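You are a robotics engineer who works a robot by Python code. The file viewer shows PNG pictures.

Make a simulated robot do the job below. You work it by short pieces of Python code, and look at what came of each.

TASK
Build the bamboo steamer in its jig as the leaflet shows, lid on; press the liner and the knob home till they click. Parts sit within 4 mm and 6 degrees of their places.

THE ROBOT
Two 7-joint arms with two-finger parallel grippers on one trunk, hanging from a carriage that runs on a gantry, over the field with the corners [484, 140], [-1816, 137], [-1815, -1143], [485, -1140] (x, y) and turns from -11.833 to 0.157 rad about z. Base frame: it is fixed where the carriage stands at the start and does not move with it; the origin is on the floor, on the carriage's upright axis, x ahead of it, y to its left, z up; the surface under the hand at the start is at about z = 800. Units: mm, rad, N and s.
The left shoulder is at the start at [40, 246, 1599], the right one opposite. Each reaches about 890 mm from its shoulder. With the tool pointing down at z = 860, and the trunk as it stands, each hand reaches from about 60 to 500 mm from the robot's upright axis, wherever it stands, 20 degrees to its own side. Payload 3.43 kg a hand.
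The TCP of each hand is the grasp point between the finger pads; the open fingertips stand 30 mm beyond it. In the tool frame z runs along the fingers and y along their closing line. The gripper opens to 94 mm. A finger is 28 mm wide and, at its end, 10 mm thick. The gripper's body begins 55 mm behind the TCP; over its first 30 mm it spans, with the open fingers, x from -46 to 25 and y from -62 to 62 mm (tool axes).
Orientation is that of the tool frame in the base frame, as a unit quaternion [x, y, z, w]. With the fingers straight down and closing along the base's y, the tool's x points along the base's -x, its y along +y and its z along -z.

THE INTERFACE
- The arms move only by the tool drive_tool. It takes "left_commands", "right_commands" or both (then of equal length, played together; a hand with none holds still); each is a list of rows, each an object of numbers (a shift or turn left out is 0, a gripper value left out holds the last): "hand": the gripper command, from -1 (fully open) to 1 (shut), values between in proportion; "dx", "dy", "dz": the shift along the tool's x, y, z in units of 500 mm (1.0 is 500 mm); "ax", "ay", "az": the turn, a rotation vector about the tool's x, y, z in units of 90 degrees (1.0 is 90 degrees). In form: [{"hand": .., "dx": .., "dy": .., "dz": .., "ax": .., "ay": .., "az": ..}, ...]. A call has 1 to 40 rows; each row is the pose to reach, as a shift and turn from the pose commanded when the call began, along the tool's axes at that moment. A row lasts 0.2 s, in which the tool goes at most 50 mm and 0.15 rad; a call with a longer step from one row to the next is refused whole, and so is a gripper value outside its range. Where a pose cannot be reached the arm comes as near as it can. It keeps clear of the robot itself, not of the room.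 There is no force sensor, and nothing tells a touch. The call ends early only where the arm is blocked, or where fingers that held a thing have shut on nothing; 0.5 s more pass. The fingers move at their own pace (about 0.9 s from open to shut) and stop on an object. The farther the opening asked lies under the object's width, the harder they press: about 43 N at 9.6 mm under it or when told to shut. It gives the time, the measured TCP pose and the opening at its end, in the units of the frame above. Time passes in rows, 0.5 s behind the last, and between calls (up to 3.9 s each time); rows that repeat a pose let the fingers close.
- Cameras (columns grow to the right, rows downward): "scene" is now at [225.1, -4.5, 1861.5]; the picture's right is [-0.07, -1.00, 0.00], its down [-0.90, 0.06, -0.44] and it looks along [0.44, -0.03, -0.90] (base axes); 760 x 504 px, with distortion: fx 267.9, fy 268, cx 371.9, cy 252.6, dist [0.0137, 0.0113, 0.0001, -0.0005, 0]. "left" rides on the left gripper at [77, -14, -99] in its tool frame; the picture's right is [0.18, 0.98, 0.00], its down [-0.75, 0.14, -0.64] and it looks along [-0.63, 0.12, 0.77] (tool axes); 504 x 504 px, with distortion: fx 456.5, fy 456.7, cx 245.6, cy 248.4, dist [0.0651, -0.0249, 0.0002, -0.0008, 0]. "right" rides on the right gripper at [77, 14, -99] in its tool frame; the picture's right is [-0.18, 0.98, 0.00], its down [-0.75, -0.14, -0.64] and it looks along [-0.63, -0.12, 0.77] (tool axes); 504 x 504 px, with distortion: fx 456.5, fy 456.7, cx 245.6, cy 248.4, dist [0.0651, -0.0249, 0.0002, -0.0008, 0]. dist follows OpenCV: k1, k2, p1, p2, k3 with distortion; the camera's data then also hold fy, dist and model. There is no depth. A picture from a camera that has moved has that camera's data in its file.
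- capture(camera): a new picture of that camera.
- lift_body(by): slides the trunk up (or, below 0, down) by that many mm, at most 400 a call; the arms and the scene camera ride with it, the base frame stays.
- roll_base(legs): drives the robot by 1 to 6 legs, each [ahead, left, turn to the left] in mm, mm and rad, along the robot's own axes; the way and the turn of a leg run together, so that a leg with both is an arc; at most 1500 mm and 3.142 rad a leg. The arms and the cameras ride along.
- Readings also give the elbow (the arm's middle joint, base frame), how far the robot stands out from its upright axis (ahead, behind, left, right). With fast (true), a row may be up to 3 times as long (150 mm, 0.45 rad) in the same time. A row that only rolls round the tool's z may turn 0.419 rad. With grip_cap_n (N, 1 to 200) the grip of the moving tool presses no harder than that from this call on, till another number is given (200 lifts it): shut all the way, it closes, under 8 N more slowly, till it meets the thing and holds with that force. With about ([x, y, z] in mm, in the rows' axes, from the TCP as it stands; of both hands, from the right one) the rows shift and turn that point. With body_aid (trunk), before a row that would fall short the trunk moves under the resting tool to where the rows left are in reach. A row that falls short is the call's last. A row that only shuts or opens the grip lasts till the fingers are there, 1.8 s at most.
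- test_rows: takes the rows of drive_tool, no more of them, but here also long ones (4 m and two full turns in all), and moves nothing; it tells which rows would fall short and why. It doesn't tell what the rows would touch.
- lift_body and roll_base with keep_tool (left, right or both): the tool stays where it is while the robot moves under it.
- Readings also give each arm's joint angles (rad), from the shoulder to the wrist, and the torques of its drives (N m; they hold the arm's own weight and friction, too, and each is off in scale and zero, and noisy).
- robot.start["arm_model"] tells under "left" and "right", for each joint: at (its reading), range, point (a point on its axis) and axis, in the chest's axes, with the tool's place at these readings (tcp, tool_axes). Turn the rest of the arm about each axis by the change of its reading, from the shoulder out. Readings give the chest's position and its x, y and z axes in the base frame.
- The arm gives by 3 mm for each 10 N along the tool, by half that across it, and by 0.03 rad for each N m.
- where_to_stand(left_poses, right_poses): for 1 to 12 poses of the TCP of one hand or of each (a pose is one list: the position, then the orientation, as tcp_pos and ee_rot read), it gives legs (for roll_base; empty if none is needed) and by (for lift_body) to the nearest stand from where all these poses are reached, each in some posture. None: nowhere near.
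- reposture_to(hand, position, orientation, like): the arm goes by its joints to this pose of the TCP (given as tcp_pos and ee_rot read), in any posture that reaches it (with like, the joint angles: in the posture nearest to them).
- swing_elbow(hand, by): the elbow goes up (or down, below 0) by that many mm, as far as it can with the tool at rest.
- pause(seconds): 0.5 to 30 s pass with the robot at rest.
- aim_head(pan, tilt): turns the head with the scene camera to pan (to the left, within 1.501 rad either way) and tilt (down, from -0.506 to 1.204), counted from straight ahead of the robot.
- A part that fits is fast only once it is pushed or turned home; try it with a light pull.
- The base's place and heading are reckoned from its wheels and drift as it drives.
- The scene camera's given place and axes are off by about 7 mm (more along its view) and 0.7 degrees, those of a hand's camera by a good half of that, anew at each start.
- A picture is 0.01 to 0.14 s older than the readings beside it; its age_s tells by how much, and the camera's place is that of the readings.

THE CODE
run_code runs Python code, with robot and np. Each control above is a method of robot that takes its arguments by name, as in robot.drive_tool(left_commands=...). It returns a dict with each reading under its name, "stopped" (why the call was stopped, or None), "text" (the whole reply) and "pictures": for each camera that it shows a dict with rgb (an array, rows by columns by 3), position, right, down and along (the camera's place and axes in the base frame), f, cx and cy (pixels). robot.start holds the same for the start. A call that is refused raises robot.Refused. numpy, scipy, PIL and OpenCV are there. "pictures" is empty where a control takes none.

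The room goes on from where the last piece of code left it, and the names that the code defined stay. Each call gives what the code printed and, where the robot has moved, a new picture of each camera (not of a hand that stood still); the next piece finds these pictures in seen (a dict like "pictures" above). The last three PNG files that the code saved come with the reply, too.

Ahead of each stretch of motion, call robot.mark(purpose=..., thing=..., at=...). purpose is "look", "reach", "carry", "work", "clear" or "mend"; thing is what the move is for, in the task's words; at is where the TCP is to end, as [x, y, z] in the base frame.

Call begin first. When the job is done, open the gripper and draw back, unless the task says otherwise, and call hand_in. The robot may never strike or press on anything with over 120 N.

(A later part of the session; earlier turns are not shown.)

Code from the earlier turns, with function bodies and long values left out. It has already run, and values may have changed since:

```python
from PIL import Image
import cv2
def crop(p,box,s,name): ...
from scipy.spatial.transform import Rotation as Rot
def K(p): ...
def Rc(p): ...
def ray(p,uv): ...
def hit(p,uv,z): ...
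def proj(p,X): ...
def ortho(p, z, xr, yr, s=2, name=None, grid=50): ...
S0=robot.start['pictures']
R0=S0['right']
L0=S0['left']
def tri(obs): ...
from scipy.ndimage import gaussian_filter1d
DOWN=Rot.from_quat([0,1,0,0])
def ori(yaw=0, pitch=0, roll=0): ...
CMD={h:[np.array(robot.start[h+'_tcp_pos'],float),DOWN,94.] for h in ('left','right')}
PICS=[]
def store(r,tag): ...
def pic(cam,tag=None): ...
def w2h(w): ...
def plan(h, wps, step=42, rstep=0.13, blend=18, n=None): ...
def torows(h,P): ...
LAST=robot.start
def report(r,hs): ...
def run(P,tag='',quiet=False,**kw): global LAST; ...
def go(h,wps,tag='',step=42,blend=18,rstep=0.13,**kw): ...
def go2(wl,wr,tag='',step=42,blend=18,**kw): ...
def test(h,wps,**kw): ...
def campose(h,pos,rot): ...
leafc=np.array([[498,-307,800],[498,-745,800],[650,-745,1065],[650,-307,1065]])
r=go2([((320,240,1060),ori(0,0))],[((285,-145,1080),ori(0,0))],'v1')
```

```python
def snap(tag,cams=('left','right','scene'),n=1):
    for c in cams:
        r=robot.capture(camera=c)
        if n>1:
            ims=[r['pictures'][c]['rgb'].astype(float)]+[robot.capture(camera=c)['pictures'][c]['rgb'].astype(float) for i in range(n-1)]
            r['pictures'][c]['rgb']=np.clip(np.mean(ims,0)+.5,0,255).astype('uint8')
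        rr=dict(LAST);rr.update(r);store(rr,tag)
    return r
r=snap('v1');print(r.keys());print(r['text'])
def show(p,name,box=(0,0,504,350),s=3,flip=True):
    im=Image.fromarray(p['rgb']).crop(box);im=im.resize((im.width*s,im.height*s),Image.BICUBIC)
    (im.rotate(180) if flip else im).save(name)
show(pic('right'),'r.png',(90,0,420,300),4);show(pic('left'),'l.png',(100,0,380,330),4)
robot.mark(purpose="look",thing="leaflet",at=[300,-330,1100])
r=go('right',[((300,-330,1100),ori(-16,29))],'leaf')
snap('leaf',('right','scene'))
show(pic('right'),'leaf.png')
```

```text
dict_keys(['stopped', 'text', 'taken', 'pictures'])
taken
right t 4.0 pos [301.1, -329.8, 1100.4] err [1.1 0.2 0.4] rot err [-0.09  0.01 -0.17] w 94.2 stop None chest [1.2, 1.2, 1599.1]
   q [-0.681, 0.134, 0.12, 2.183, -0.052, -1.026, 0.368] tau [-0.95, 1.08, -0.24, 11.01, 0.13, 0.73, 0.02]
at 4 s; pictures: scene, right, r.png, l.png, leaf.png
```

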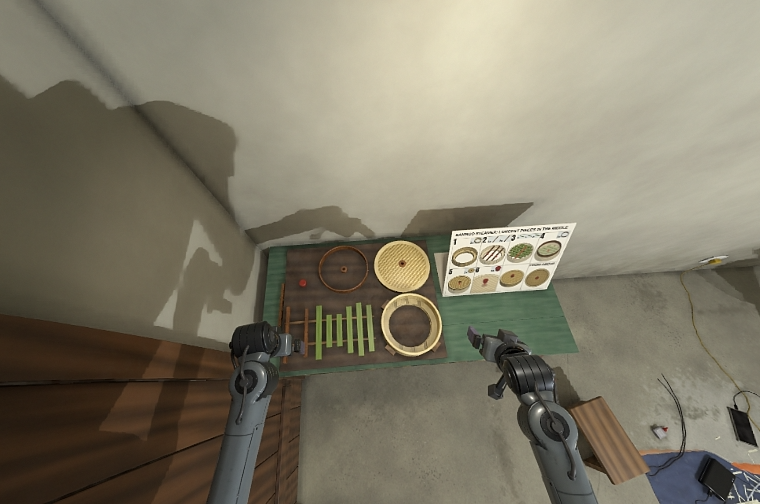

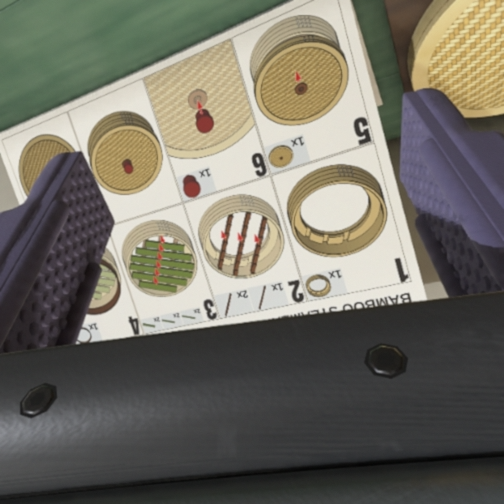

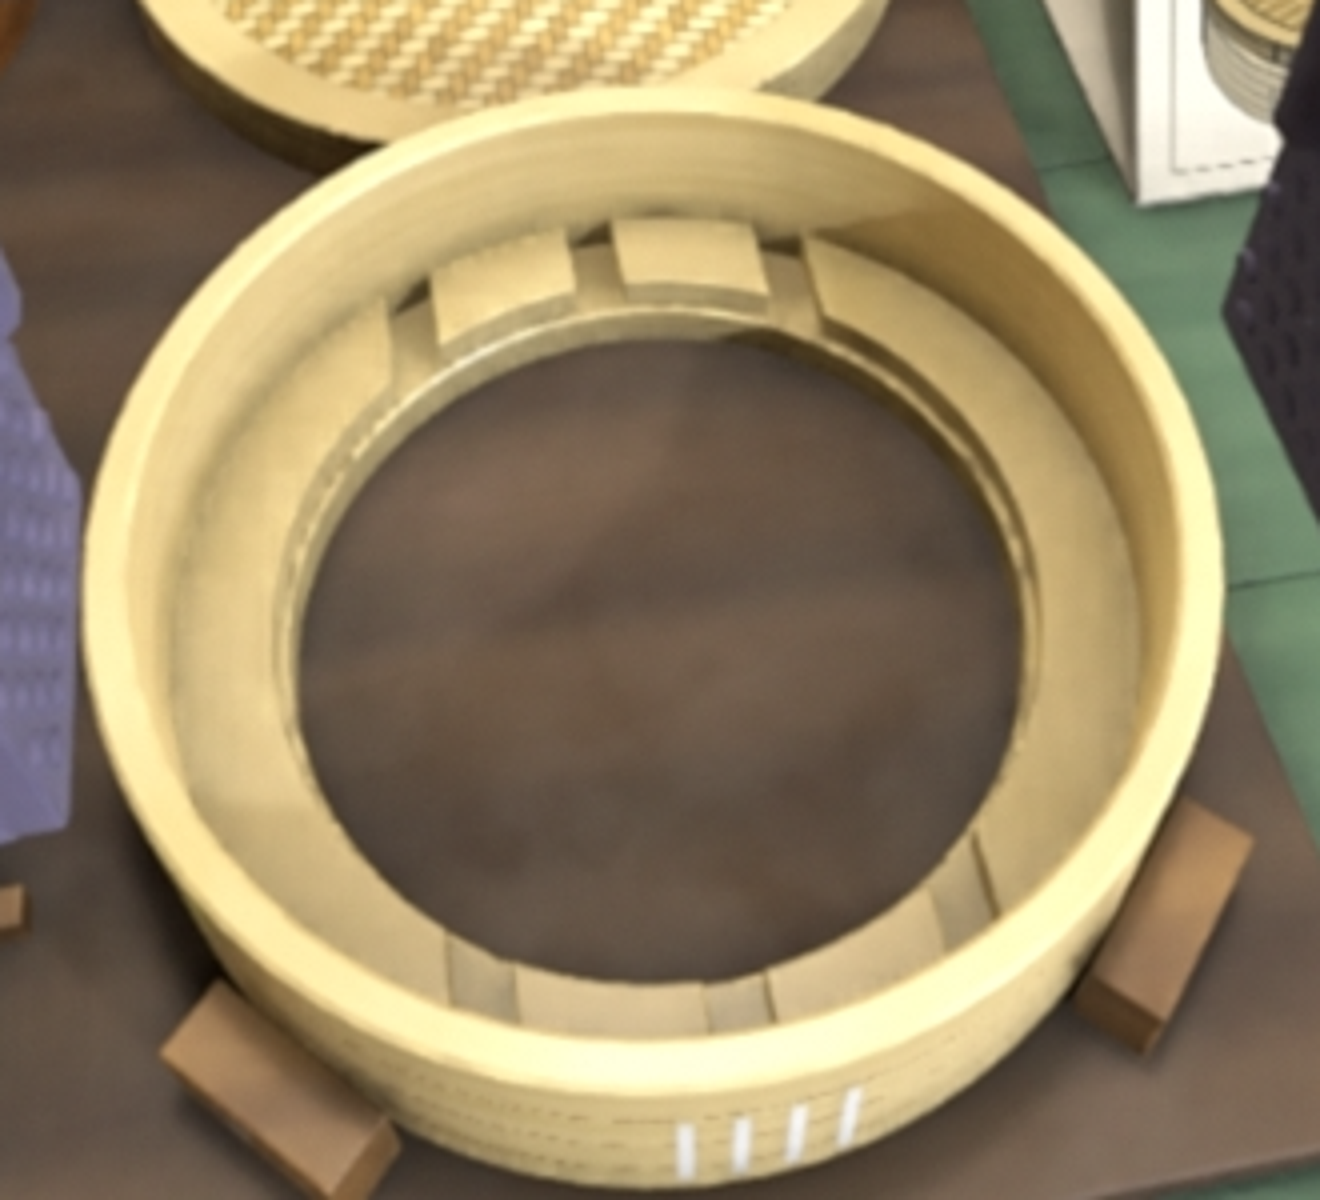

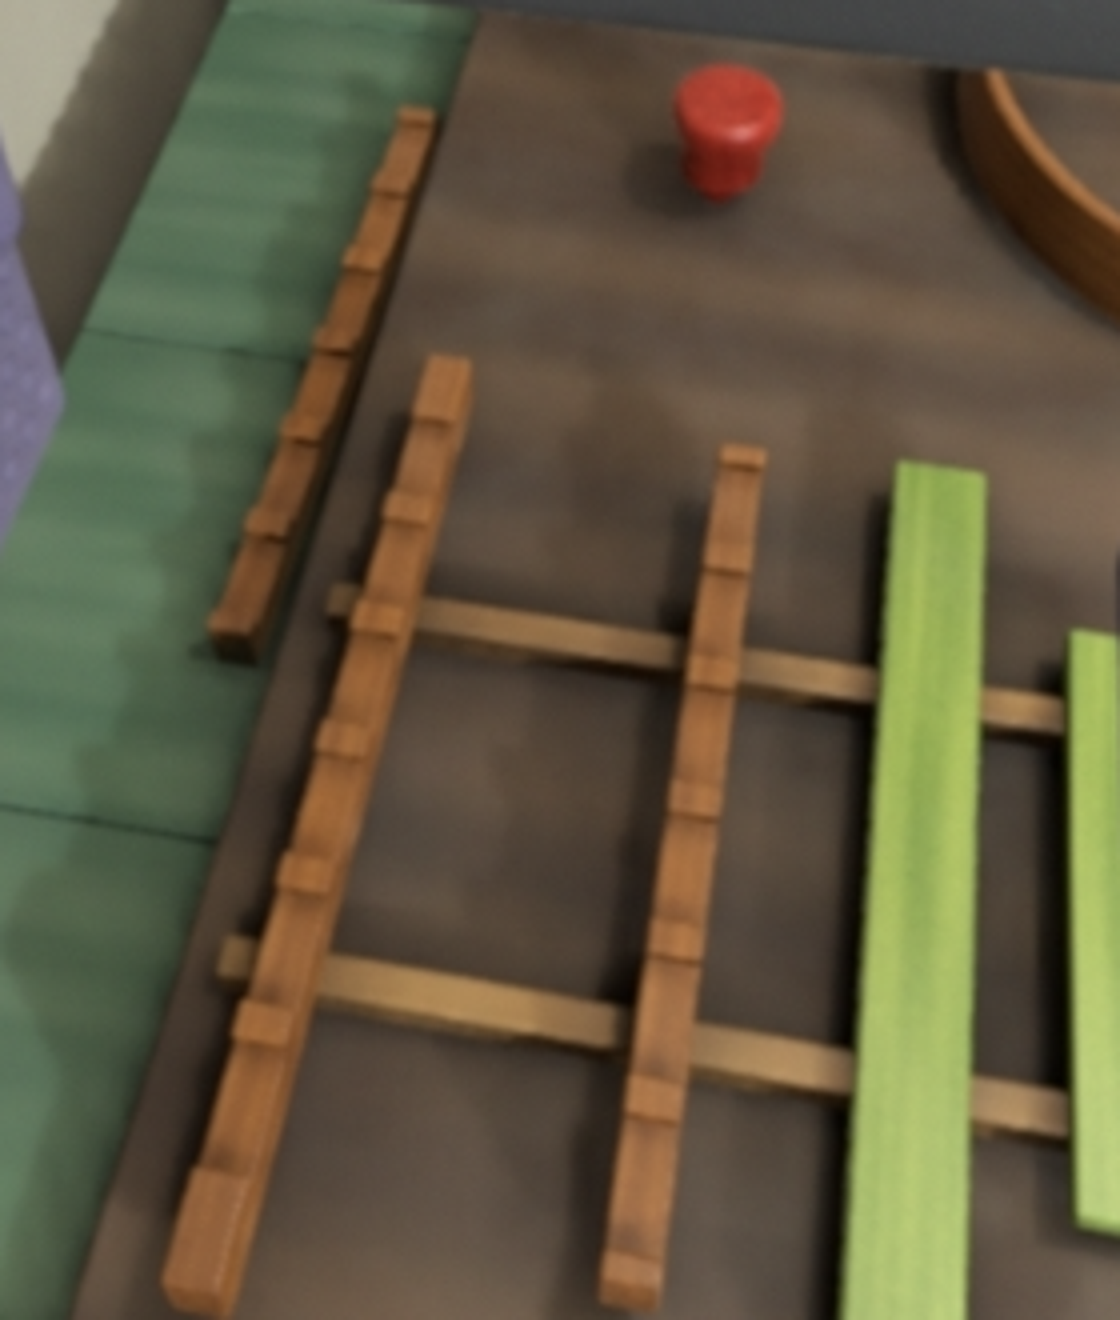

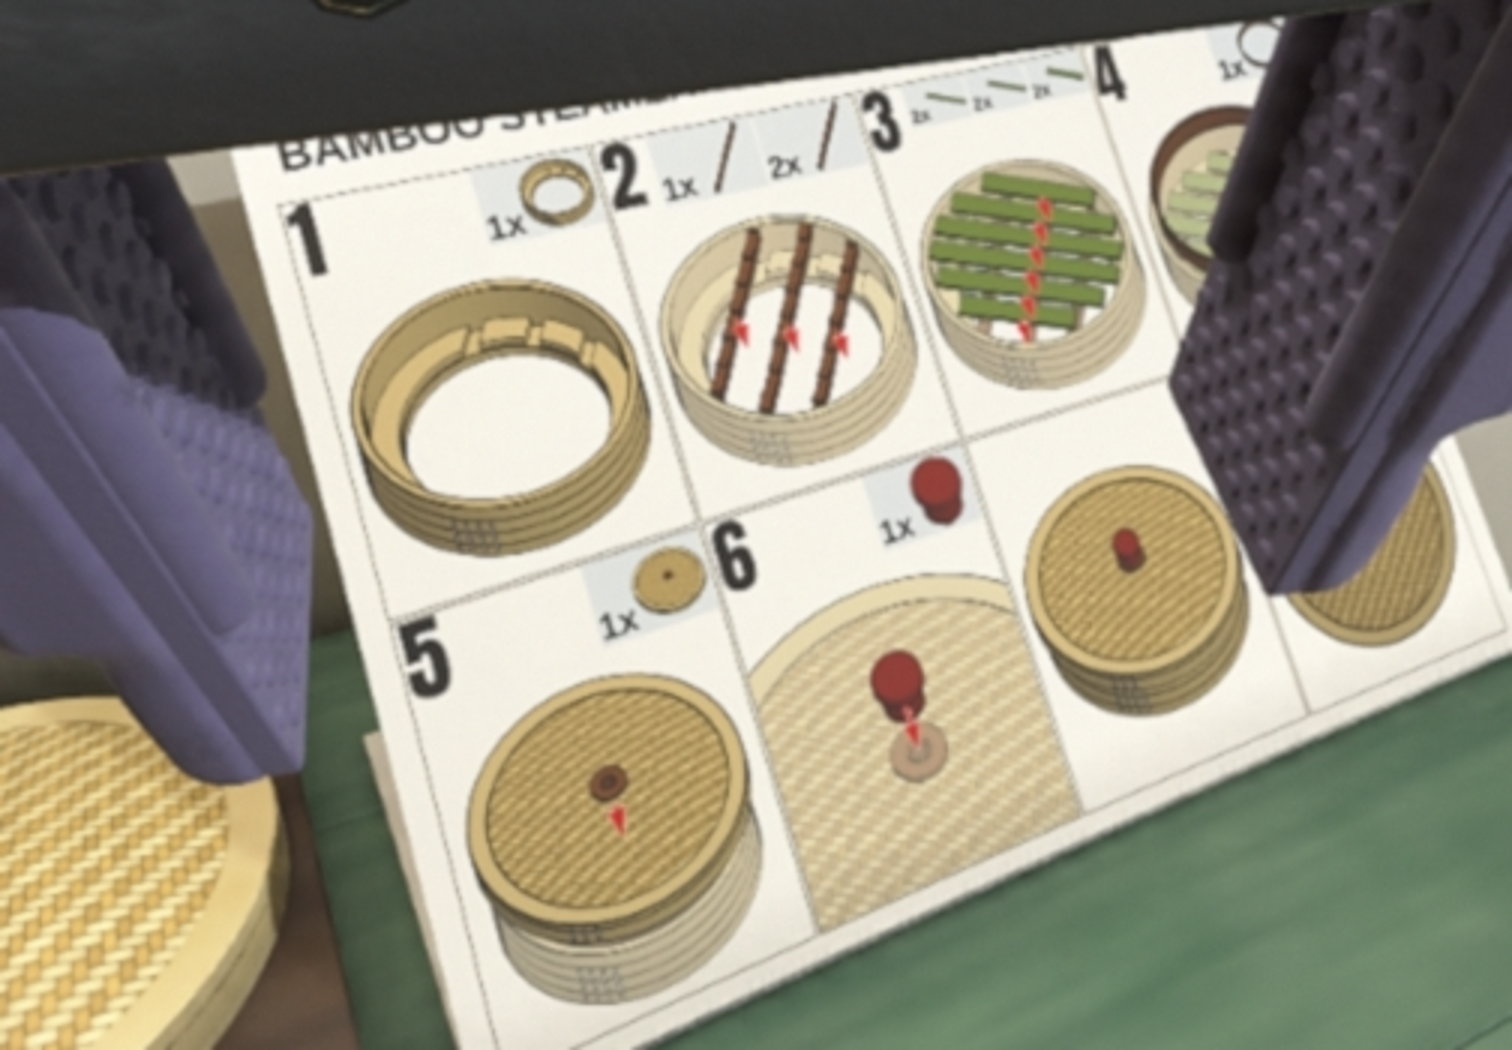

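```python
L1=pic('left','v1');R1=pic('right','v1');R2=pic('right','leaf')
def un(uv,box,s,flip=True):
    uv=np.array(uv,float)
    if flip: return np.array([box[2],box[3]])-uv/s-.5
    return np.array(box[:2])+uv/s-.5
bl=(100,0,380,330)
print('knob top',tri([(L1,un((728,100),bl,4)),(L0,(497/4-.5,298/4-.5))]))
print('bar end',tri([(L1,un((417,109),bl,4)),(L0,(910/4-.5,386/4-.5))]))
br=(90,0,420,300)
print('leaf corner',tri([(R1,un((1140,205),br,4)),(R0,(126/3-.5,170/3-.5))]))
# finger side view: back-project to tool plane x=14
def toolcam(h):
    return campose(h,(0,0,0),Rot.identity())
def planeview(p,rgb,o,ex,ey,W,H,s):
    a,b=np.meshgrid(np.arange(0,W,1/s),np.arange(0,H,1/s))
    P=np.array(o)+a[...,None]*np.array(ex)+b[...,None]*np.array(ey)
    Xc=(P.reshape(-1,3)-p['position'])@Rc(p)
    x=Xc[:,0]/Xc[:,2]; y=Xc[:,1]/Xc[:,2]; k1,k2,p1,p2,k3=p['dist']; r2=x*x+y*y
    rad=1+k1*r2+k2*r2**2
    xd=x*rad+2*p1*x*y+p2*(r2+2*x*x); yd=y*rad+p1*(r2+2*y*y)+2*p2*x*y
    u=xd*p['f']+p['cx']; v=yd*p['fy']+p['cy'];u[(Xc[:,2]<=0)|(r2>3)]=-10
    return cv2.remap(rgb,u.reshape(a.shape).astype('f'),v.reshape(a.shape).astype('f'),cv2.INTER_CUBIC)
g=planeview(toolcam('left'),L0['rgb'],(12,-80,-50),(0,1,0),(0,0,1),160,90,8)
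for y in range(-80,80,10):
    for z in range(-50,40,10): cv2.drawMarker(g,((y+80)*8,(z+50)*8),(255,255,0) if (y and z) else (255,0,0),0,5,1)
Image.fromarray(g).save('f.png')
ortho(L1,830,(280,660),(60,400),3.2,'o.png')
ortho(R1,835,(260,560),(-300,0),4,'o2.png')
```

```text
knob top (array([591.37, 239.93, 838.28]), [array([-0.8,  0.3]), array([ 1.1, -0.3])])
bar end (array([606.08, 326.74, 806.24]), [array([-0.6,  0.1]), array([ 0.7, -0.2])])
leaf corner (array([ 497.39, -307.06,  800.84]), [array([ 0.5, -0.2]), array([-0.7,  0.2])])
at 4 s; pictures: f.png, o.png, o2.png
```

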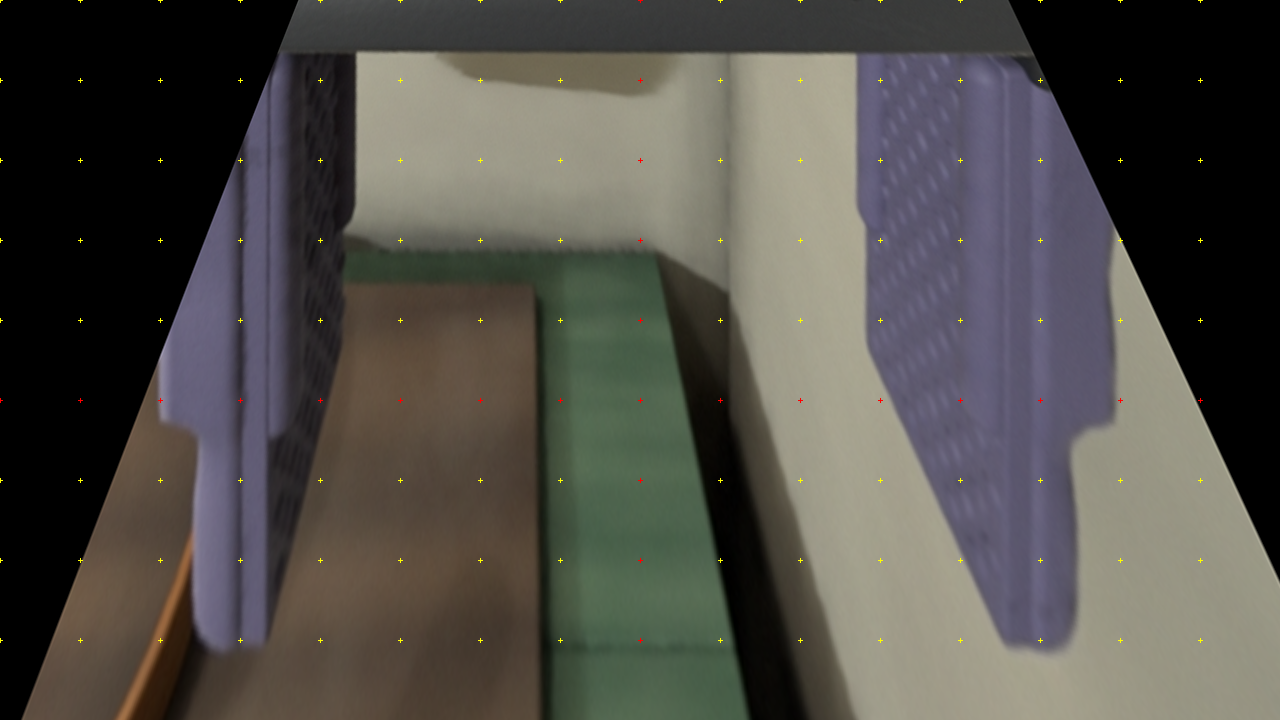

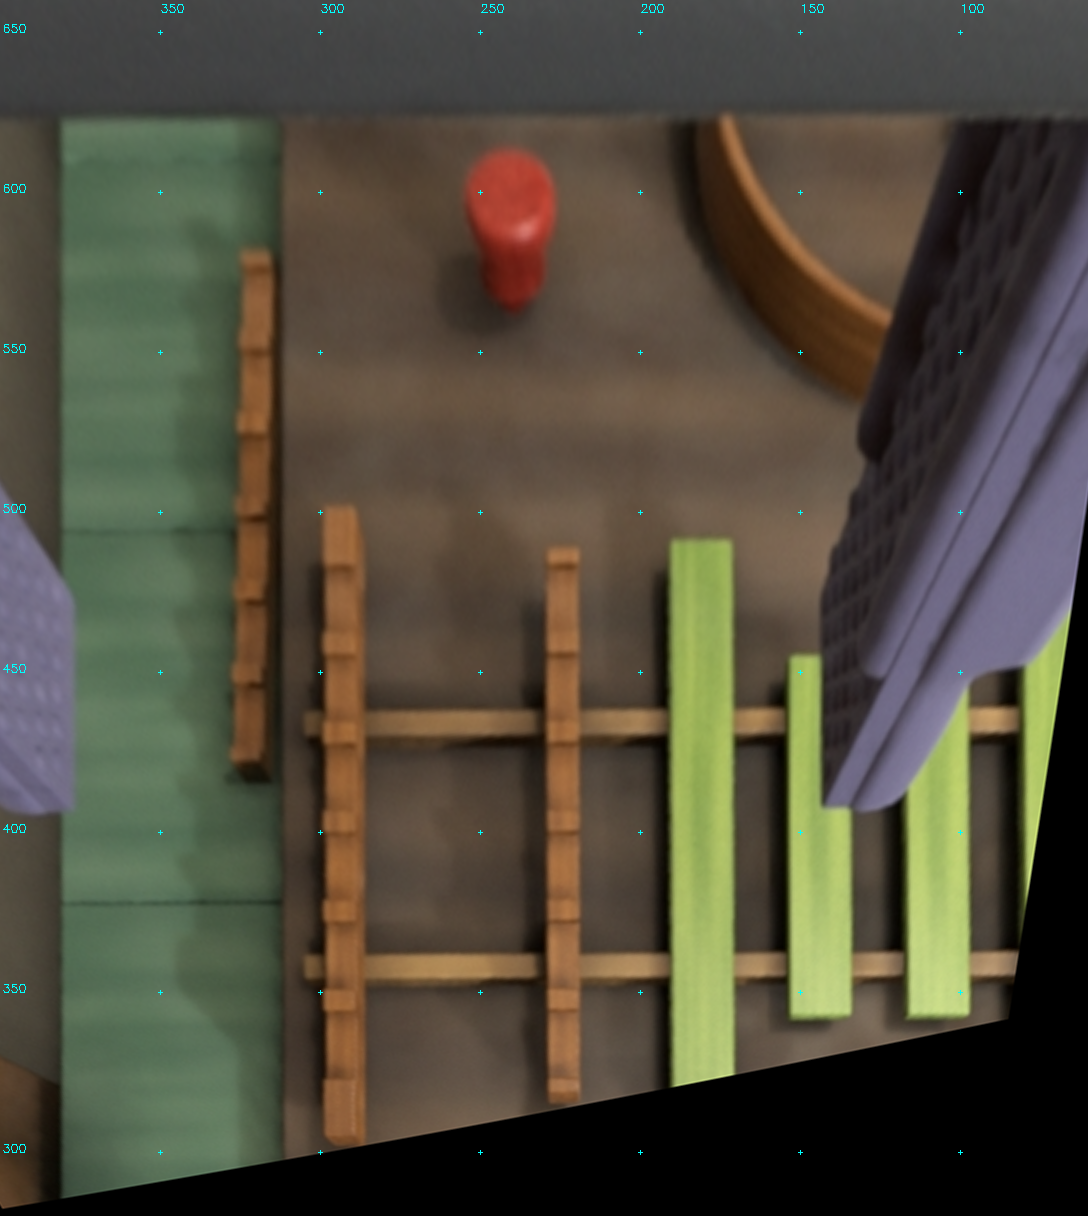

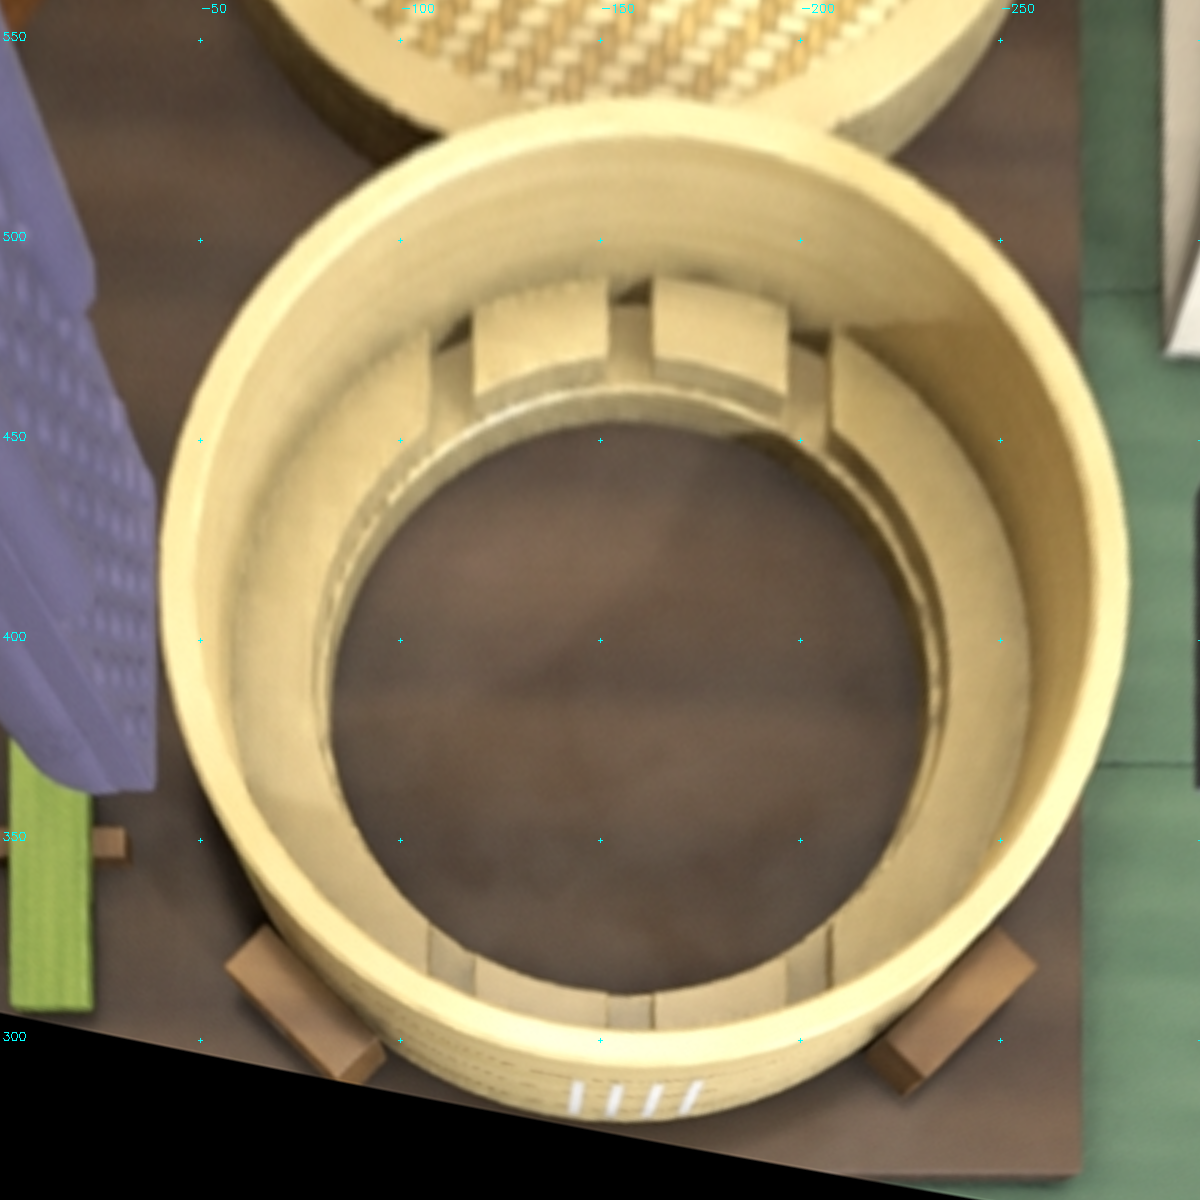

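```python
def tiles(items,name,r=14,s=14,cols=4,marks=None):
    T=[]
    for i,(p,uv) in enumerate(items):
        u,v=int(round(uv[0])),int(round(uv[1]))
        im=cv2.copyMakeBorder(p['rgb'],r,r+1,r,r+1,0)[v:v+2*r+1,u:u+2*r+1].astype('f')
        lo,hi=im.min(),im.max();im=((im-lo)/(hi-lo+1e-6)*255).astype('uint8')
        im=cv2.resize(im,None,fx=s,fy=s,interpolation=cv2.INTER_CUBIC)
        c=(int((uv[0]-u+r+.5)*s),int((uv[1]-v+r+.5)*s));cv2.drawMarker(im,c,(255,0,0),0,9,1)
        cv2.putText(im,'%d: %.1f %.1f'%(i,*uv),(3,14),0,.5,(0,255,255),1);im[-1]=255;im[:,-1]=255;T.append(im)
    while len(T)%cols:T.append(T[0]*0)
    Image.fromarray(np.vstack([np.hstack(T[i:i+cols]) for i in range(0,len(T),cols)])).save(name)
tips=np.array([[14,-47,30],[-14,-47,30],[14,47,30],[-14,47,30.]])
for h in('left','right'):print(h,proj(toolcam(h),tips))
tiles([(L1,(97.5,115)),(L0,(100,191)),(L0,(392,167)),(L0,(364.5,229)),(R1,(81,152)),(R2,(114,221)),(R1,(403,93.5)),(R2,(399.5,178))],'t.png',r=12)
show(L1,'l.png',(0,80,504,380),3,False);show(R2,'r.png',(0,80,504,380),3,False)
```

```text
left [[ 96.21 109.26]
 [ 98.6  189.57]
 [399.5  162.01]
 [367.94 230.81]]
right [[ 91.43 161.91]
 [123.11 230.8 ]
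 [394.7  109.4 ]
 [392.36 189.63]]
at 4 s; pictures: t.png, l.png, r.png
```

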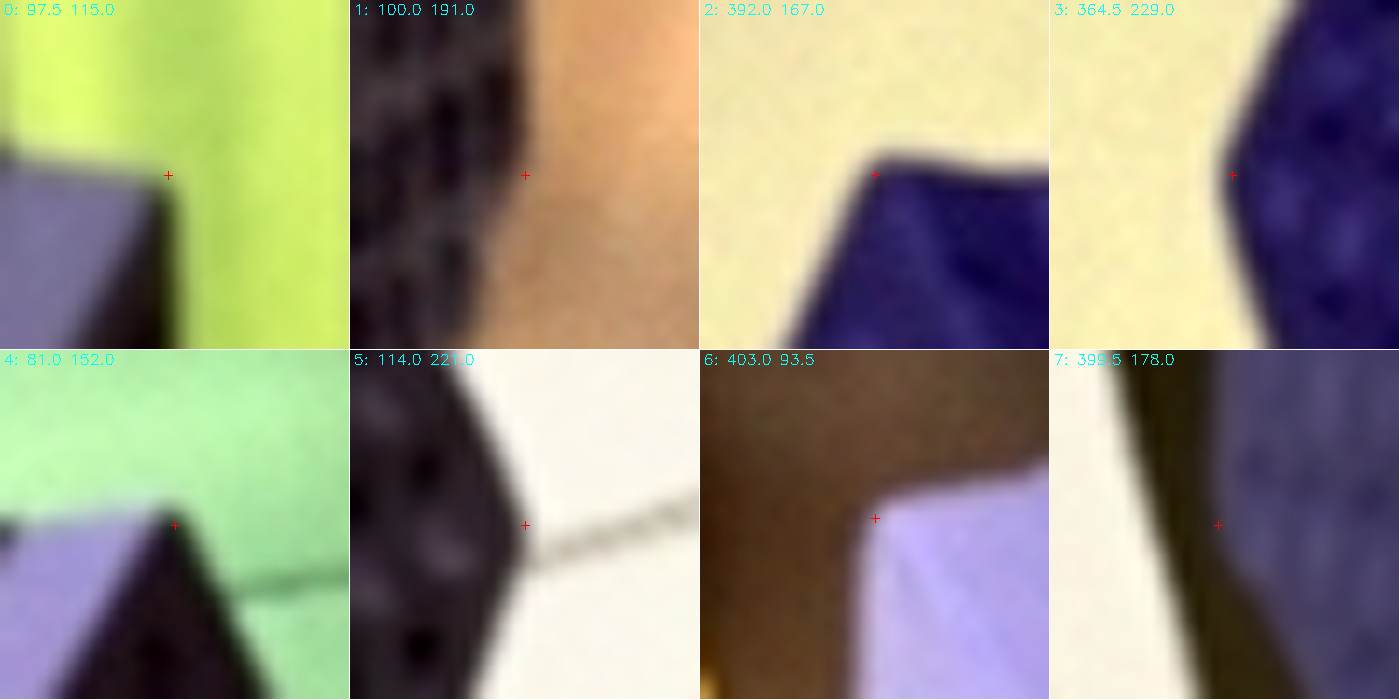

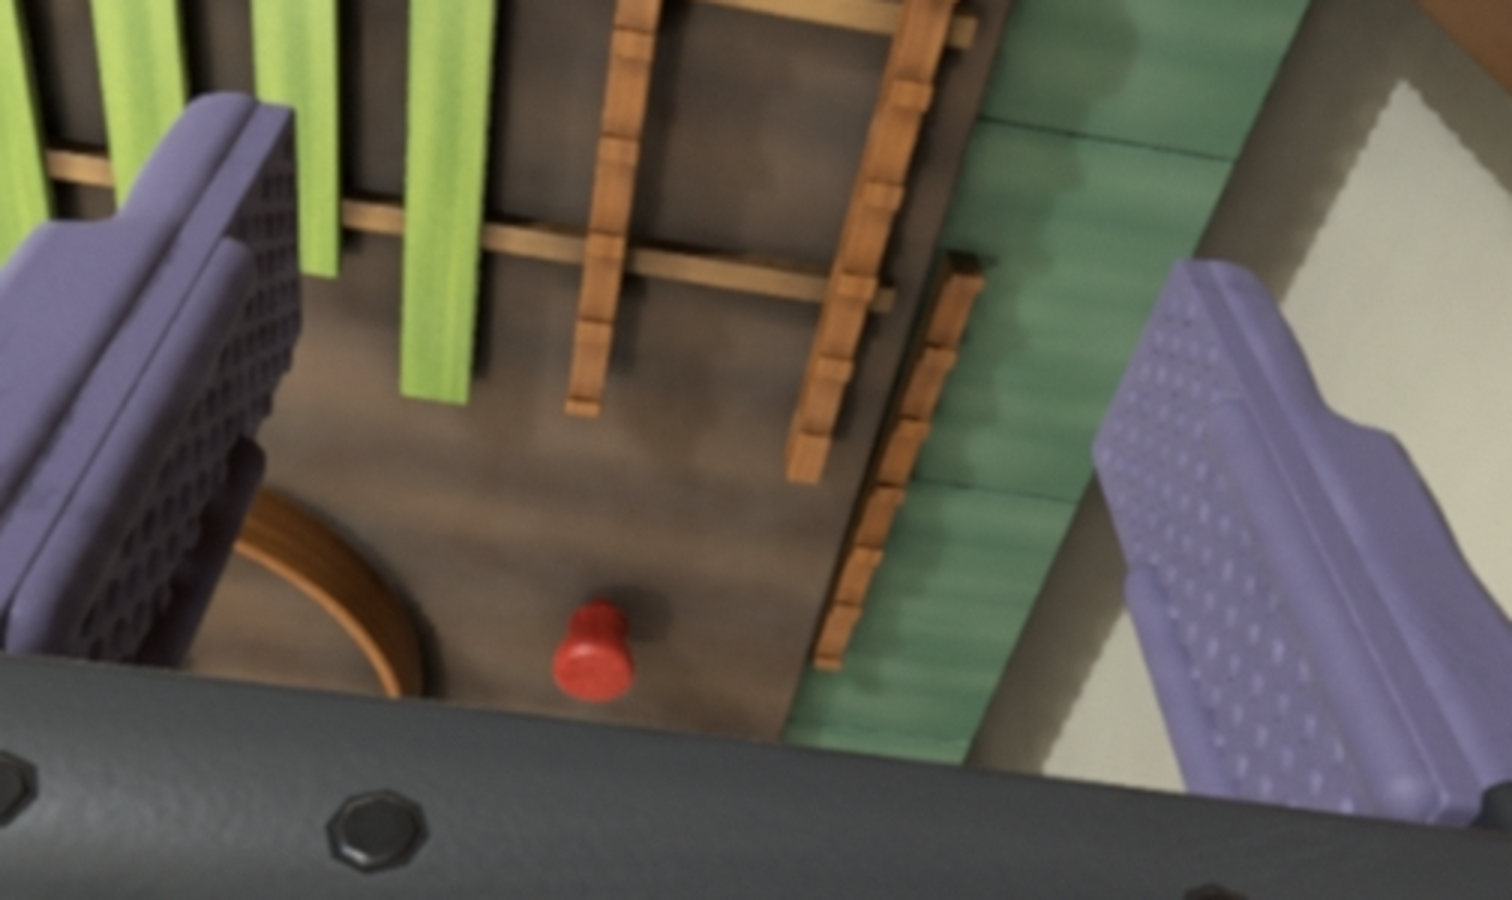

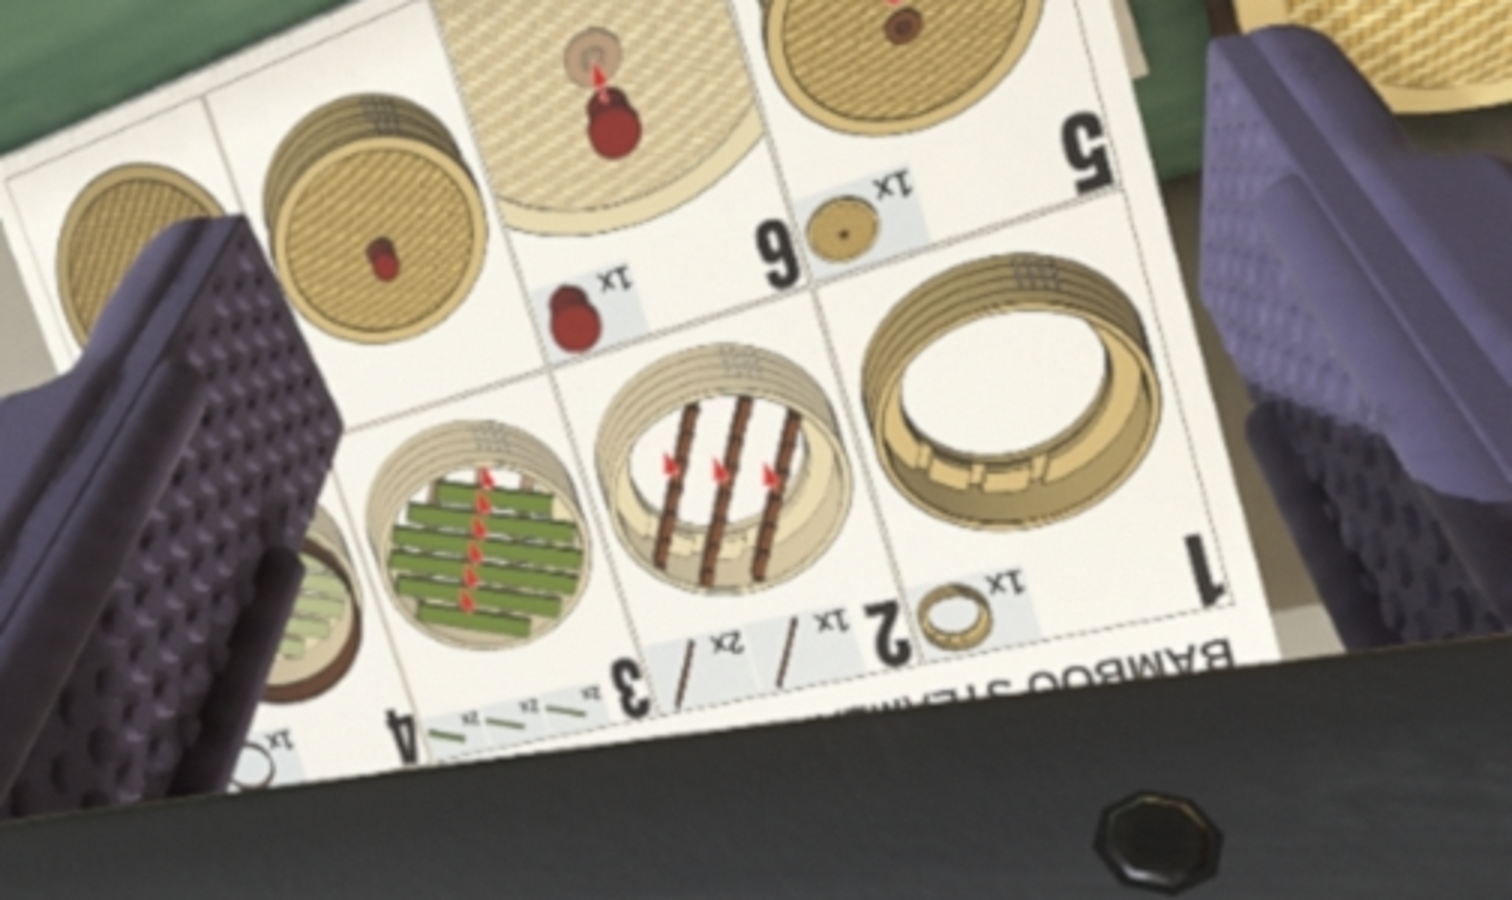

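```python
from scipy.optimize import least_squares
from scipy.ndimage import map_coordinates, gaussian_filter
for q in PICS:
    if q['cam']!='scene':
        Rn=Rc(toolcam(q['cam']));Rt=Rc(q)@Rn.T
        print(q['cam'],q['tag'],Rt.T@(q['position']-q['tcp']),(Rot.from_matrix(Rt)*q['rot'].inv()).as_rotvec(degrees=True),(Rot.from_matrix(Rt)*q['cmd'][1].inv()).as_rotvec(degrees=True))
AM=robot.start['arm_model']
def fk(h,q,chest):
    m=AM[h];R=np.eye(3);t=np.zeros(3);pts=[];axs=[]
    for i in range(7):
        a=np.array(m['axis'][i]);a/=np.linalg.norm(a);p=np.array(m['point'][i])
        pts.append(R@p+t+chest);axs.append(R@a)
        Ri=Rot.from_rotvec(a*(q[i]-m['at'][i])).as_matrix();t=R@(p-Ri@p)+t;R=R@Ri
    return R@np.array(m['tcp'])+t+chest,R@np.array(m['tool_axes']).T,np.array(pts),np.array(axs)
for h in('left','right'):print(fk(h,LAST[h+'_joint angles'],np.array([0,0,1599.1]))[0],LAST[h+'_tcp_pos'],CMD[h][0])
tiles([(L1,(125.3,356.3)),(R1,(38,399.5)),(R1,(385.5,360.5)),(L0,(408,387.5)),(L1,(1,343)),],'t.png',r=25,s=7)
```

```text
right start [  75.91   15.17 -100.4 ] [-0.01  0.    0.11] [-0.01  0.   -0.01]
left start [ 76.78 -15.21 -99.6 ] [-0.18 -0.13 -0.  ] [-0.06 -0.01 -0.  ]
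left v1 [ 76.87 -15.78 -98.28] [-0.07  0.03  0.1 ] [0.04 0.03 0.1 ]
right v1 [ 76.4   13.49 -98.69] [ 0.03  0.04 -0.01] [ 0.03 -0.07 -0.13]
right leaf [  76.16   13.78 -100.84] [-0.   -0.01 -0.12] [-0.09  0.   -0.29]
[ 320.04  239.66 1060.24] [320.6, 240.7, 1061.6] [ 320.  240. 1060.]
[ 299.79 -329.86 1100.07] [301.1, -329.8, 1100.4] [ 300. -330. 1100.]
at 4 s; pictures: t.png
```

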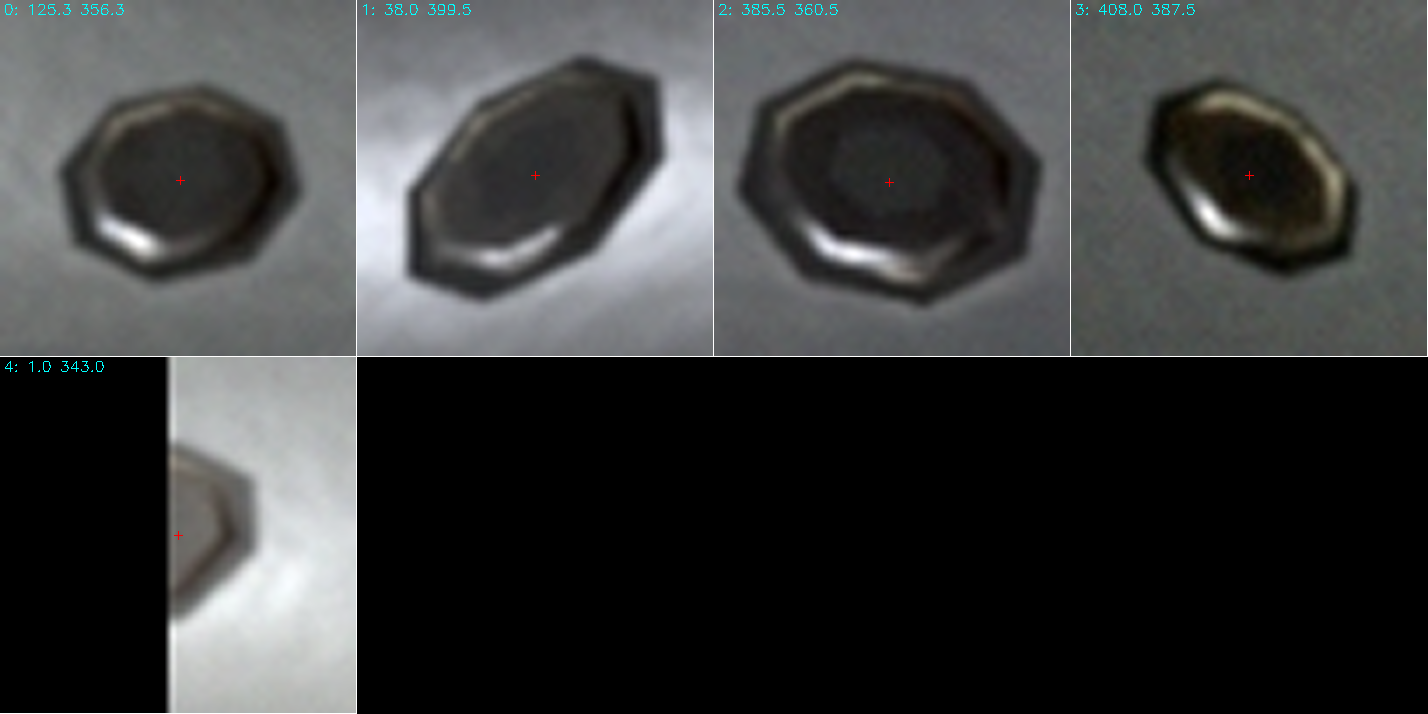

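```python
def store(r,tag):
    for c,p in r['pictures'].items():
        q=dict(p);q['cam']=c;q['tag']=tag
        if c!='scene':
            q['tcp']=np.array(r[c+'_tcp_pos']);q['rot']=Rot.from_quat(r[c+'_ee_rot']);q['width']=r[c+'_width'];q['cmd']=(CMD[c][0].copy(),CMD[c][1]);q['q']=r[c+'_joint angles']
        PICS.append(q)
V={};PR={}
def par(n,v,s=50): V[n]=float(v);PR[n]=(float(v),s)
def pars(s=50,**k):
    for n,v in k.items(): par(n,v,s)
for h in('left','right'):
    for i in range(6):par(h+str(i),0,3 if i<3 else 0.007)
NOM={h:(np.array([76.7,14.4*(1 if h=='right' else -1),-99.6]),Rc(toolcam(h))) for h in('left','right')}
def rv(v):return cv2.Rodrigues(np.array(v,float))[0]
def camtool(h,v):
    d=[v[h+str(i)] for i in range(6)];return NOM[h][0]+d[:3],rv(d[3:])@NOM[h][1]
def key(p):return p['cam']+'_'+p['tag']+'_'
def reg(p,st=.35,sr=.001):
    if key(p)+'0' not in V:
        for i in range(6):par(key(p)+str(i),0,st if i<3 else sr)
def toolpose(p,v):
    d=[v[key(p)+str(i)] for i in range(6)] if key(p)+'0' in V else np.zeros(6)
    return p['cmd'][0]+d[:3],rv(d[3:])@p['cmd'][1].as_matrix()
def camw(p,v,tool=False):
    t,R=camtool(p['cam'],v)
    if tool:return t,R
    T,Rt=toolpose(p,v);return T+Rt@t,Rt@R
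def cal(p,tool=False):
    t,R=camw(p,V,tool);q=dict(p);q['position']=t;q['right'],q['down'],q['along']=R.T;return q
def pj(p,v,X,tool=False):
    t,R=camw(p,v,tool);Xc=(np.array(X,float).reshape(-1,3)-t)@R
    x=Xc[:,0]/Xc[:,2]; y=Xc[:,1]/Xc[:,2]; k1,k2,p1,p2,k3=p['dist']; r2=x*x+y*y;rad=1+k1*r2+k2*r2**2
    return np.c_[(x*rad+2*p1*x*y+p2*(r2+2*x*x))*p['f']+p['cx'],(y*rad+p1*(r2+2*y*y)+2*p2*x*y)*p['fy']+p['cy']]
OBS={}
def addpt(name,p,f,uv,sig=.5,tool=False):
    if not tool:reg(p)
    OBS[key(p)+name]=dict(p=p,f=f,uv=np.array(uv,float).reshape(-1,2),sig=sig,tool=tool,kind='pt')
def gripmask(p):
    m=np.zeros((504,504),'uint8');w=p['width']/2
    for sg in(-1,1):
        for (y0,y1,z0,z1) in((w-.3,w+10,0,31),(w-1.5,w+15.5,-50,4)):
            X=np.array([[x,sg*y,z] for x in(-14.5,14.5) for y in(y0,y1) for z in(z0,z1)])
            cv2.fillConvexPoly(m,cv2.convexHull(pj(p,V,X,True).astype('int32')),1)
    e=pj(p,V,[[V['bx'],-50,V['bz']],[V['bx'],55,V['bz']]],True)
    cv2.fillPoly(m,[np.array([e[0],e[1],[e[1][0],900],[e[0][0],900]]).astype('int32')],1)
    return cv2.dilate(m,np.ones((7,7),'uint8'))
def search(o,rng):
    p=o['p'];U=pj(p,V,o['f'](V),o['tool']);T=np.gradient(U,axis=0);T/=np.linalg.norm(T,axis=1,keepdims=True);N=np.c_[-T[:,1],T[:,0]]
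    s=np.arange(-rng-1,rng+1.01,.25);img=p['rgb'].astype(float);prof=0
    for tt in o.get('tw',(-1,0,1)):
        C=U[:,None]+N[:,None]*s[None,:,None]+T[:,None]*tt
        prof=prof+np.stack([map_coordinates(img[...,c],[C[...,1],C[...,0]],order=1,mode='nearest') for c in range(3)],-1)/len(o.get('tw',(-1,0,1)))
    d=gaussian_filter1d(prof,2.4,axis=1,order=1,mode='nearest')*4
    g=np.linalg.norm(d,axis=2)[:,4:-4];s=s[4:-4];j=g.argmax(1);ar=np.arange(len(j))
    ok=(j>0)&(j<len(s)-1)&(g[ar,j]>o.get('thr',4))&(U>3).all(1)&(U<500).all(1)
    j=np.clip(j,1,len(s)-2);a,b,c=g[ar,j-1],g[ar,j],g[ar,j+1];off=s[j]+.25*.5*np.clip((a-c)/(a-2*b+c-1e-9),-2,2)
    if o['mask']:
        if 'mask' not in p:p['mask']=gripmask(p)
        Ui=np.clip(U.round().astype(int),0,503);ok&=p['mask'][Ui[:,1],Ui[:,0]]==0
    o['uv']=U+N*off[:,None];o['N']=N;o['ok']=ok
def addedge(name,p,f,rng=3,sig=.5,tool=False,mask=True,**k):
    if not tool:reg(p)
    o=dict(p=p,f=f,sig=sig,tool=tool,kind='edge',mask=mask,**k);search(o,rng);OBS[key(p)+name]=o
def res(o,v):
    U=pj(o['p'],v,o['f'](v),o['tool'])
    if o['kind']=='pt':return ((U-o['uv'])/o['sig']).ravel()
    r=((U-o['uv'])*o['N']).sum(1)[o['ok']]/o['sig']
    r=np.sign(r)*np.sqrt(np.log1p(r*r))
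    return r*min(1,np.sqrt(o.get('neff',8)/max(len(r),1)))
class Rec(dict):
    def __getitem__(s,k):s.used.add(k);return dict.__getitem__(s,k)
def solve(free=None,it=8,sel=None):
    global COV,NAMES
    names=[n for n in V if free is None or free(n)];idx={n:i for i,n in enumerate(names)};L=[]
    for k,o in OBS.items():
        if sel and not sel(k):continue
        v=Rec(V);v.used=set();res(o,v);u=[n for n in v.used if n in idx]
        if u:L.append((o,u))
    for _ in range(it):
        H=np.diag([1/PR[n][1]**2 for n in names]);b=np.array([(V[n]-PR[n][0])/PR[n][1]**2 for n in names])
        for o,u in L:
            def raw(v):
                U=pj(o['p'],v,o['f'](v),o['tool'])
                return ((U-o['uv']).ravel() if o['kind']=='pt' else ((U-o['uv'])*o['N']).sum(1)[o['ok']])/o['sig']
            r=raw(V)
            if not len(r):continue
            w=np.ones(len(r)) if o['kind']=='pt' else min(1,o.get('neff',8)/len(r))/(1+(r/1.5)**2)
            J=[]
            for n in u:
                e=1e-5;V[n]+=e;J.append((raw(V)-r)/e);V[n]-=e
            J=np.array(J);ii=[idx[n] for n in u];H[np.ix_(ii,ii)]+=(J*w)@J.T;b[ii]+=(J*w)@r
        d=-np.linalg.solve(H,b)
        for n,x in zip(names,d):V[n]+=x
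    COV=np.linalg.inv(H);NAMES=idx
def research(rng=2,sel=None):
    for k,o in OBS.items():
        if o['kind']=='edge' and (sel is None or sel(k)):search(o,rng)
def pv(*ns):
    print('  '.join('%s=%.2f±%.2f'%(n,V[n]*(k:=57.3 if PR[n][1]<.02 else 1),k*np.sqrt(COV[NAMES[n],NAMES[n]]) if n in NAMES else 0) for n in ns))
def pres(sel=None):
    out=[]
    for k,o in OBS.items():
        if sel and not sel(k):continue
        U=pj(o['p'],V,o['f'](V),o['tool'])
        if o['kind']=='pt':out.append('%s %s'%(k,np.round((U-o['uv']).ravel(),1)))
        else:
            r=((U-o['uv'])*o['N']).sum(1)[o['ok']];out.append('%s n%d %.2f/%.2f'%(k,len(r),np.median(r) if len(r) else 0,np.median(abs(r)) if len(r) else 0))
    print('; '.join(out))
def overlay(p,name,box=(0,0,504,350),s=3,extra=[],toolextra=[]):
    im=np.array(Image.fromarray(p['rgb']).crop(box).resize(((box[2]-box[0])*s,(box[3]-box[1])*s),Image.BICUBIC))
    def dots(U,c):
        for u in U:
            if np.isfinite(u).all() and abs(u).max()<3000:cv2.circle(im,tuple(((u-box[:2]+.5)*s).astype(int).tolist()),1,c,-1)
    for k,o in OBS.items():
        if o['p'] is p:
            dots(pj(p,V,o['f'](V),o['tool']),(255,0,0));dots(o['uv'][o['ok']] if o['kind']=='edge' else o['uv'],(0,90,255))
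    for X in extra:dots(pj(p,V,X),(0,255,255))
    for X in toolextra:dots(pj(p,V,X,True),(255,0,255))
    Image.fromarray(im).save(name)
def seg(a,b,n=20):return np.linspace(np.array(a,float),np.array(b,float),n)
def circ(x,y,z,r,a0=0,a1=360,n=90):
    a=np.radians(np.linspace(a0,a1,n));return np.c_[x+r*np.cos(a),y+r*np.sin(a),np.full(n,z)]
par('fw',13.5,1);par('fz',30,.3);par('fy',47,.15)
ft=lambda v:[[v['fw'],-v['fy'],v['fz']],[-v['fw'],-v['fy'],v['fz']],[v['fw'],v['fy'],v['fz']],[-v['fw'],v['fy'],v['fz']]]
addpt('tips',L1,ft,[(97.9,115.3),(100.2,189.6),(391.9,165.5),(363.6,229.3)],.5,True)
addpt('tips',R1,ft,[(81.4,150.5),(114.7,222.7),(402.3,92.7),(399.1,179.5)],.5,True)
pars(5,sx=24,sy=24,sz=-62,bz=-55);par('bx',24,.1)
fs=lambda v:[[v['sx'],-v['sy'],v['sz']],[v['sx'],v['sy'],v['sz']]]
addpt('scr',L1,fs,[(125.3,356.5),(408.4,387.7)],.7,True);addpt('scr',R1,fs,[(38,400),(385.6,360.5)],.7,True)
solve();pv(*[n for n in V]);pres()
```

```text
left0=2.84±0.65  left1=-0.04±0.46  left2=-3.12±0.62  left3=-0.20±0.14  left4=-0.10±0.25  left5=0.04±0.12  right0=-7.22±0.62  right1=-0.88±0.42  right2=4.67±0.59  right3=-0.01±0.13  right4=0.11±0.25  right5=0.00±0.11  fw=13.62±0.08  fz=29.99±0.30  fy=47.02±0.15  sx=23.63±1.04  sy=21.28±0.42  sz=-62.61±0.81  bz=-55.00±5.00  bx=24.00±0.10
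left_v1_tips [ 0.3 -0.5  0.1  0.6  0.2 -0.6 -0.6  0.5]; right_v1_tips [-0.3  0.1  0.1 -0.1  0.3  1.   0.1 -1.1]; left_v1_scr [-0.1  0.  -0.   0. ]; right_v1_scr [-0.  -0.  -0.1 -0.1]
at 4 s; pictures: none, as the robot has not moved
```

```python
V['bz']=0
for p,uv in((L1,(250,325.5)),(R2,(250,321.5))):
    c=cal(p,True);d=ray(c,uv)[0];X=c['position']+d*(24-c['position'][0])/d[0];print(X);V['bz']+=X[2]/2
addedge('body',L0,lambda v:seg((v['bx'],-35,v['bz']),(v['bx'],25,v['bz'])),4,tool=True,mask=False)
addedge('body',R2,lambda v:seg((v['bx'],-25,v['bz']),(v['bx'],30,v['bz'])),4,tool=True,mask=False)
solve();pres()
L0=pic('left','start');R0=pic('right','start')
cL0,cL1,cR0,cR1=map(cal,(L0,L1,R0,R1))
print('knob top',tri([(cL1,un((728,100),bl,4)),(cL0,(497/4-.5,298/4-.5))]))
print('bar end',tri([(cL1,un((417,109),bl,4)),(cL0,(910/4-.5,386/4-.5))]))
print('leaf corner',tri([(cR1,un((1140,205),br,4)),(cR0,(126/3-.5,170/3-.5))]))
print('board',hit(cL0,(803/4-.5,893/4-.5),800),hit(cR0,(510/3-.5,860/3-.5),800),hit(cR1,(62,18),800))
ortho(cR1,828,(260,560),(-300,0),4,'o2.png')
ortho(cR1,870,(260,560),(-300,0),3,'o3.png')
ortho(cL1,825,(280,660),(60,400),3.2,'o.png')
```

```text
[ 24.    -3.26 -54.57]
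[ 24.     5.62 -54.66]
Traceback (most recent call last):
  File "code11", line 64, in addedge
    o=dict(p=p,f=f,sig=sig,tool=tool,kind='edge',mask=mask,**k);search(o,rng);OBS[key(p)+name]=o
                                                                ~~~~~~^^^^^^^
  File "code11", line 49, in search
    p=o['p'];U=pj(p,V,o['f'](V),o['tool']);T=np.gradient(U,axis=0);T/=np.linalg.norm(T,axis=1,keepdims=True);N=np.c_[-T[:,1],T[:,0]]
               ~~^^^^^^^^^^^^^^^^^^^^^^^^^
  File "code11", line 32, in pj
    t,R=camw(p,v,tool);Xc=(np.array(X,float).reshape(-1,3)-t)@R
        ~~~~^^^^^^^^^^
  File "code11", line 26, in camw
    t,R=camtool(p['cam'],v)
                ~^^^^^^^
KeyError: 'cam'
at 4 s; pictures: none, as the robot has not moved
```

```python
L0=pic('left','start');R0=pic('right','start')
addedge('body',L0,lambda v:seg((v['bx'],-35,v['bz']),(v['bx'],25,v['bz'])),4,tool=True,mask=False)
addedge('body',R2,lambda v:seg((v['bx'],-25,v['bz']),(v['bx'],30,v['bz'])),4,tool=True,mask=False)
solve();pres()
cL0,cL1,cR0,cR1=map(cal,(L0,L1,R0,R1))
print('knob top',tri([(cL1,un((728,100),bl,4)),(cL0,(497/4-.5,298/4-.5))]))
print('bar end',tri([(cL1,un((417,109),bl,4)),(cL0,(910/4-.5,386/4-.5))]))
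print('leaf corner',tri([(cR1,un((1140,205),br,4)),(cR0,(126/3-.5,170/3-.5))]))
print('board',hit(cL0,(803/4-.5,893/4-.5),800),hit(cR0,(510/3-.5,860/3-.5),800),hit(cR1,(62,18),800))
ortho(cR1,828,(260,560),(-300,0),4,'o2.png')
ortho(cR1,870,(260,560),(-300,0),3,'o3.png')
ortho(cL1,825,(280,660),(60,400),3.2,'o.png')
```

```text
left_v1_tips [ 0.3 -0.6  0.1  0.6  0.3 -0.5 -0.6  0.5]; right_v1_tips [-0.3  0.1  0.1 -0.   0.2  1.   0.1 -1.1]; left_v1_scr [-0.1  0.2 -0.1  0.3]; right_v1_scr [-0.1 -0.1 -0.  -0.3]; left_start_body n20 -0.04/0.07; right_leaf_body n20 -0.02/0.14
knob top (array([590.06, 241.11, 840.11]), [array([-0.1,  0. ]), array([ 0.1, -0. ])])
bar end (array([604.85, 328.33, 808.48]), [array([ 0.1, -0. ]), array([-0.1,  0. ])])
leaf corner (array([ 502.18, -306.08,  798.16]), [array([-0.3,  0.1]), array([ 0.4, -0.1])])
board [761.02 321.55 800.  ] [ 761.34 -281.02  800.  ] [ 279.3  -281.62  800.  ]
at 4 s; pictures: o2.png, o3.png, o.png
```

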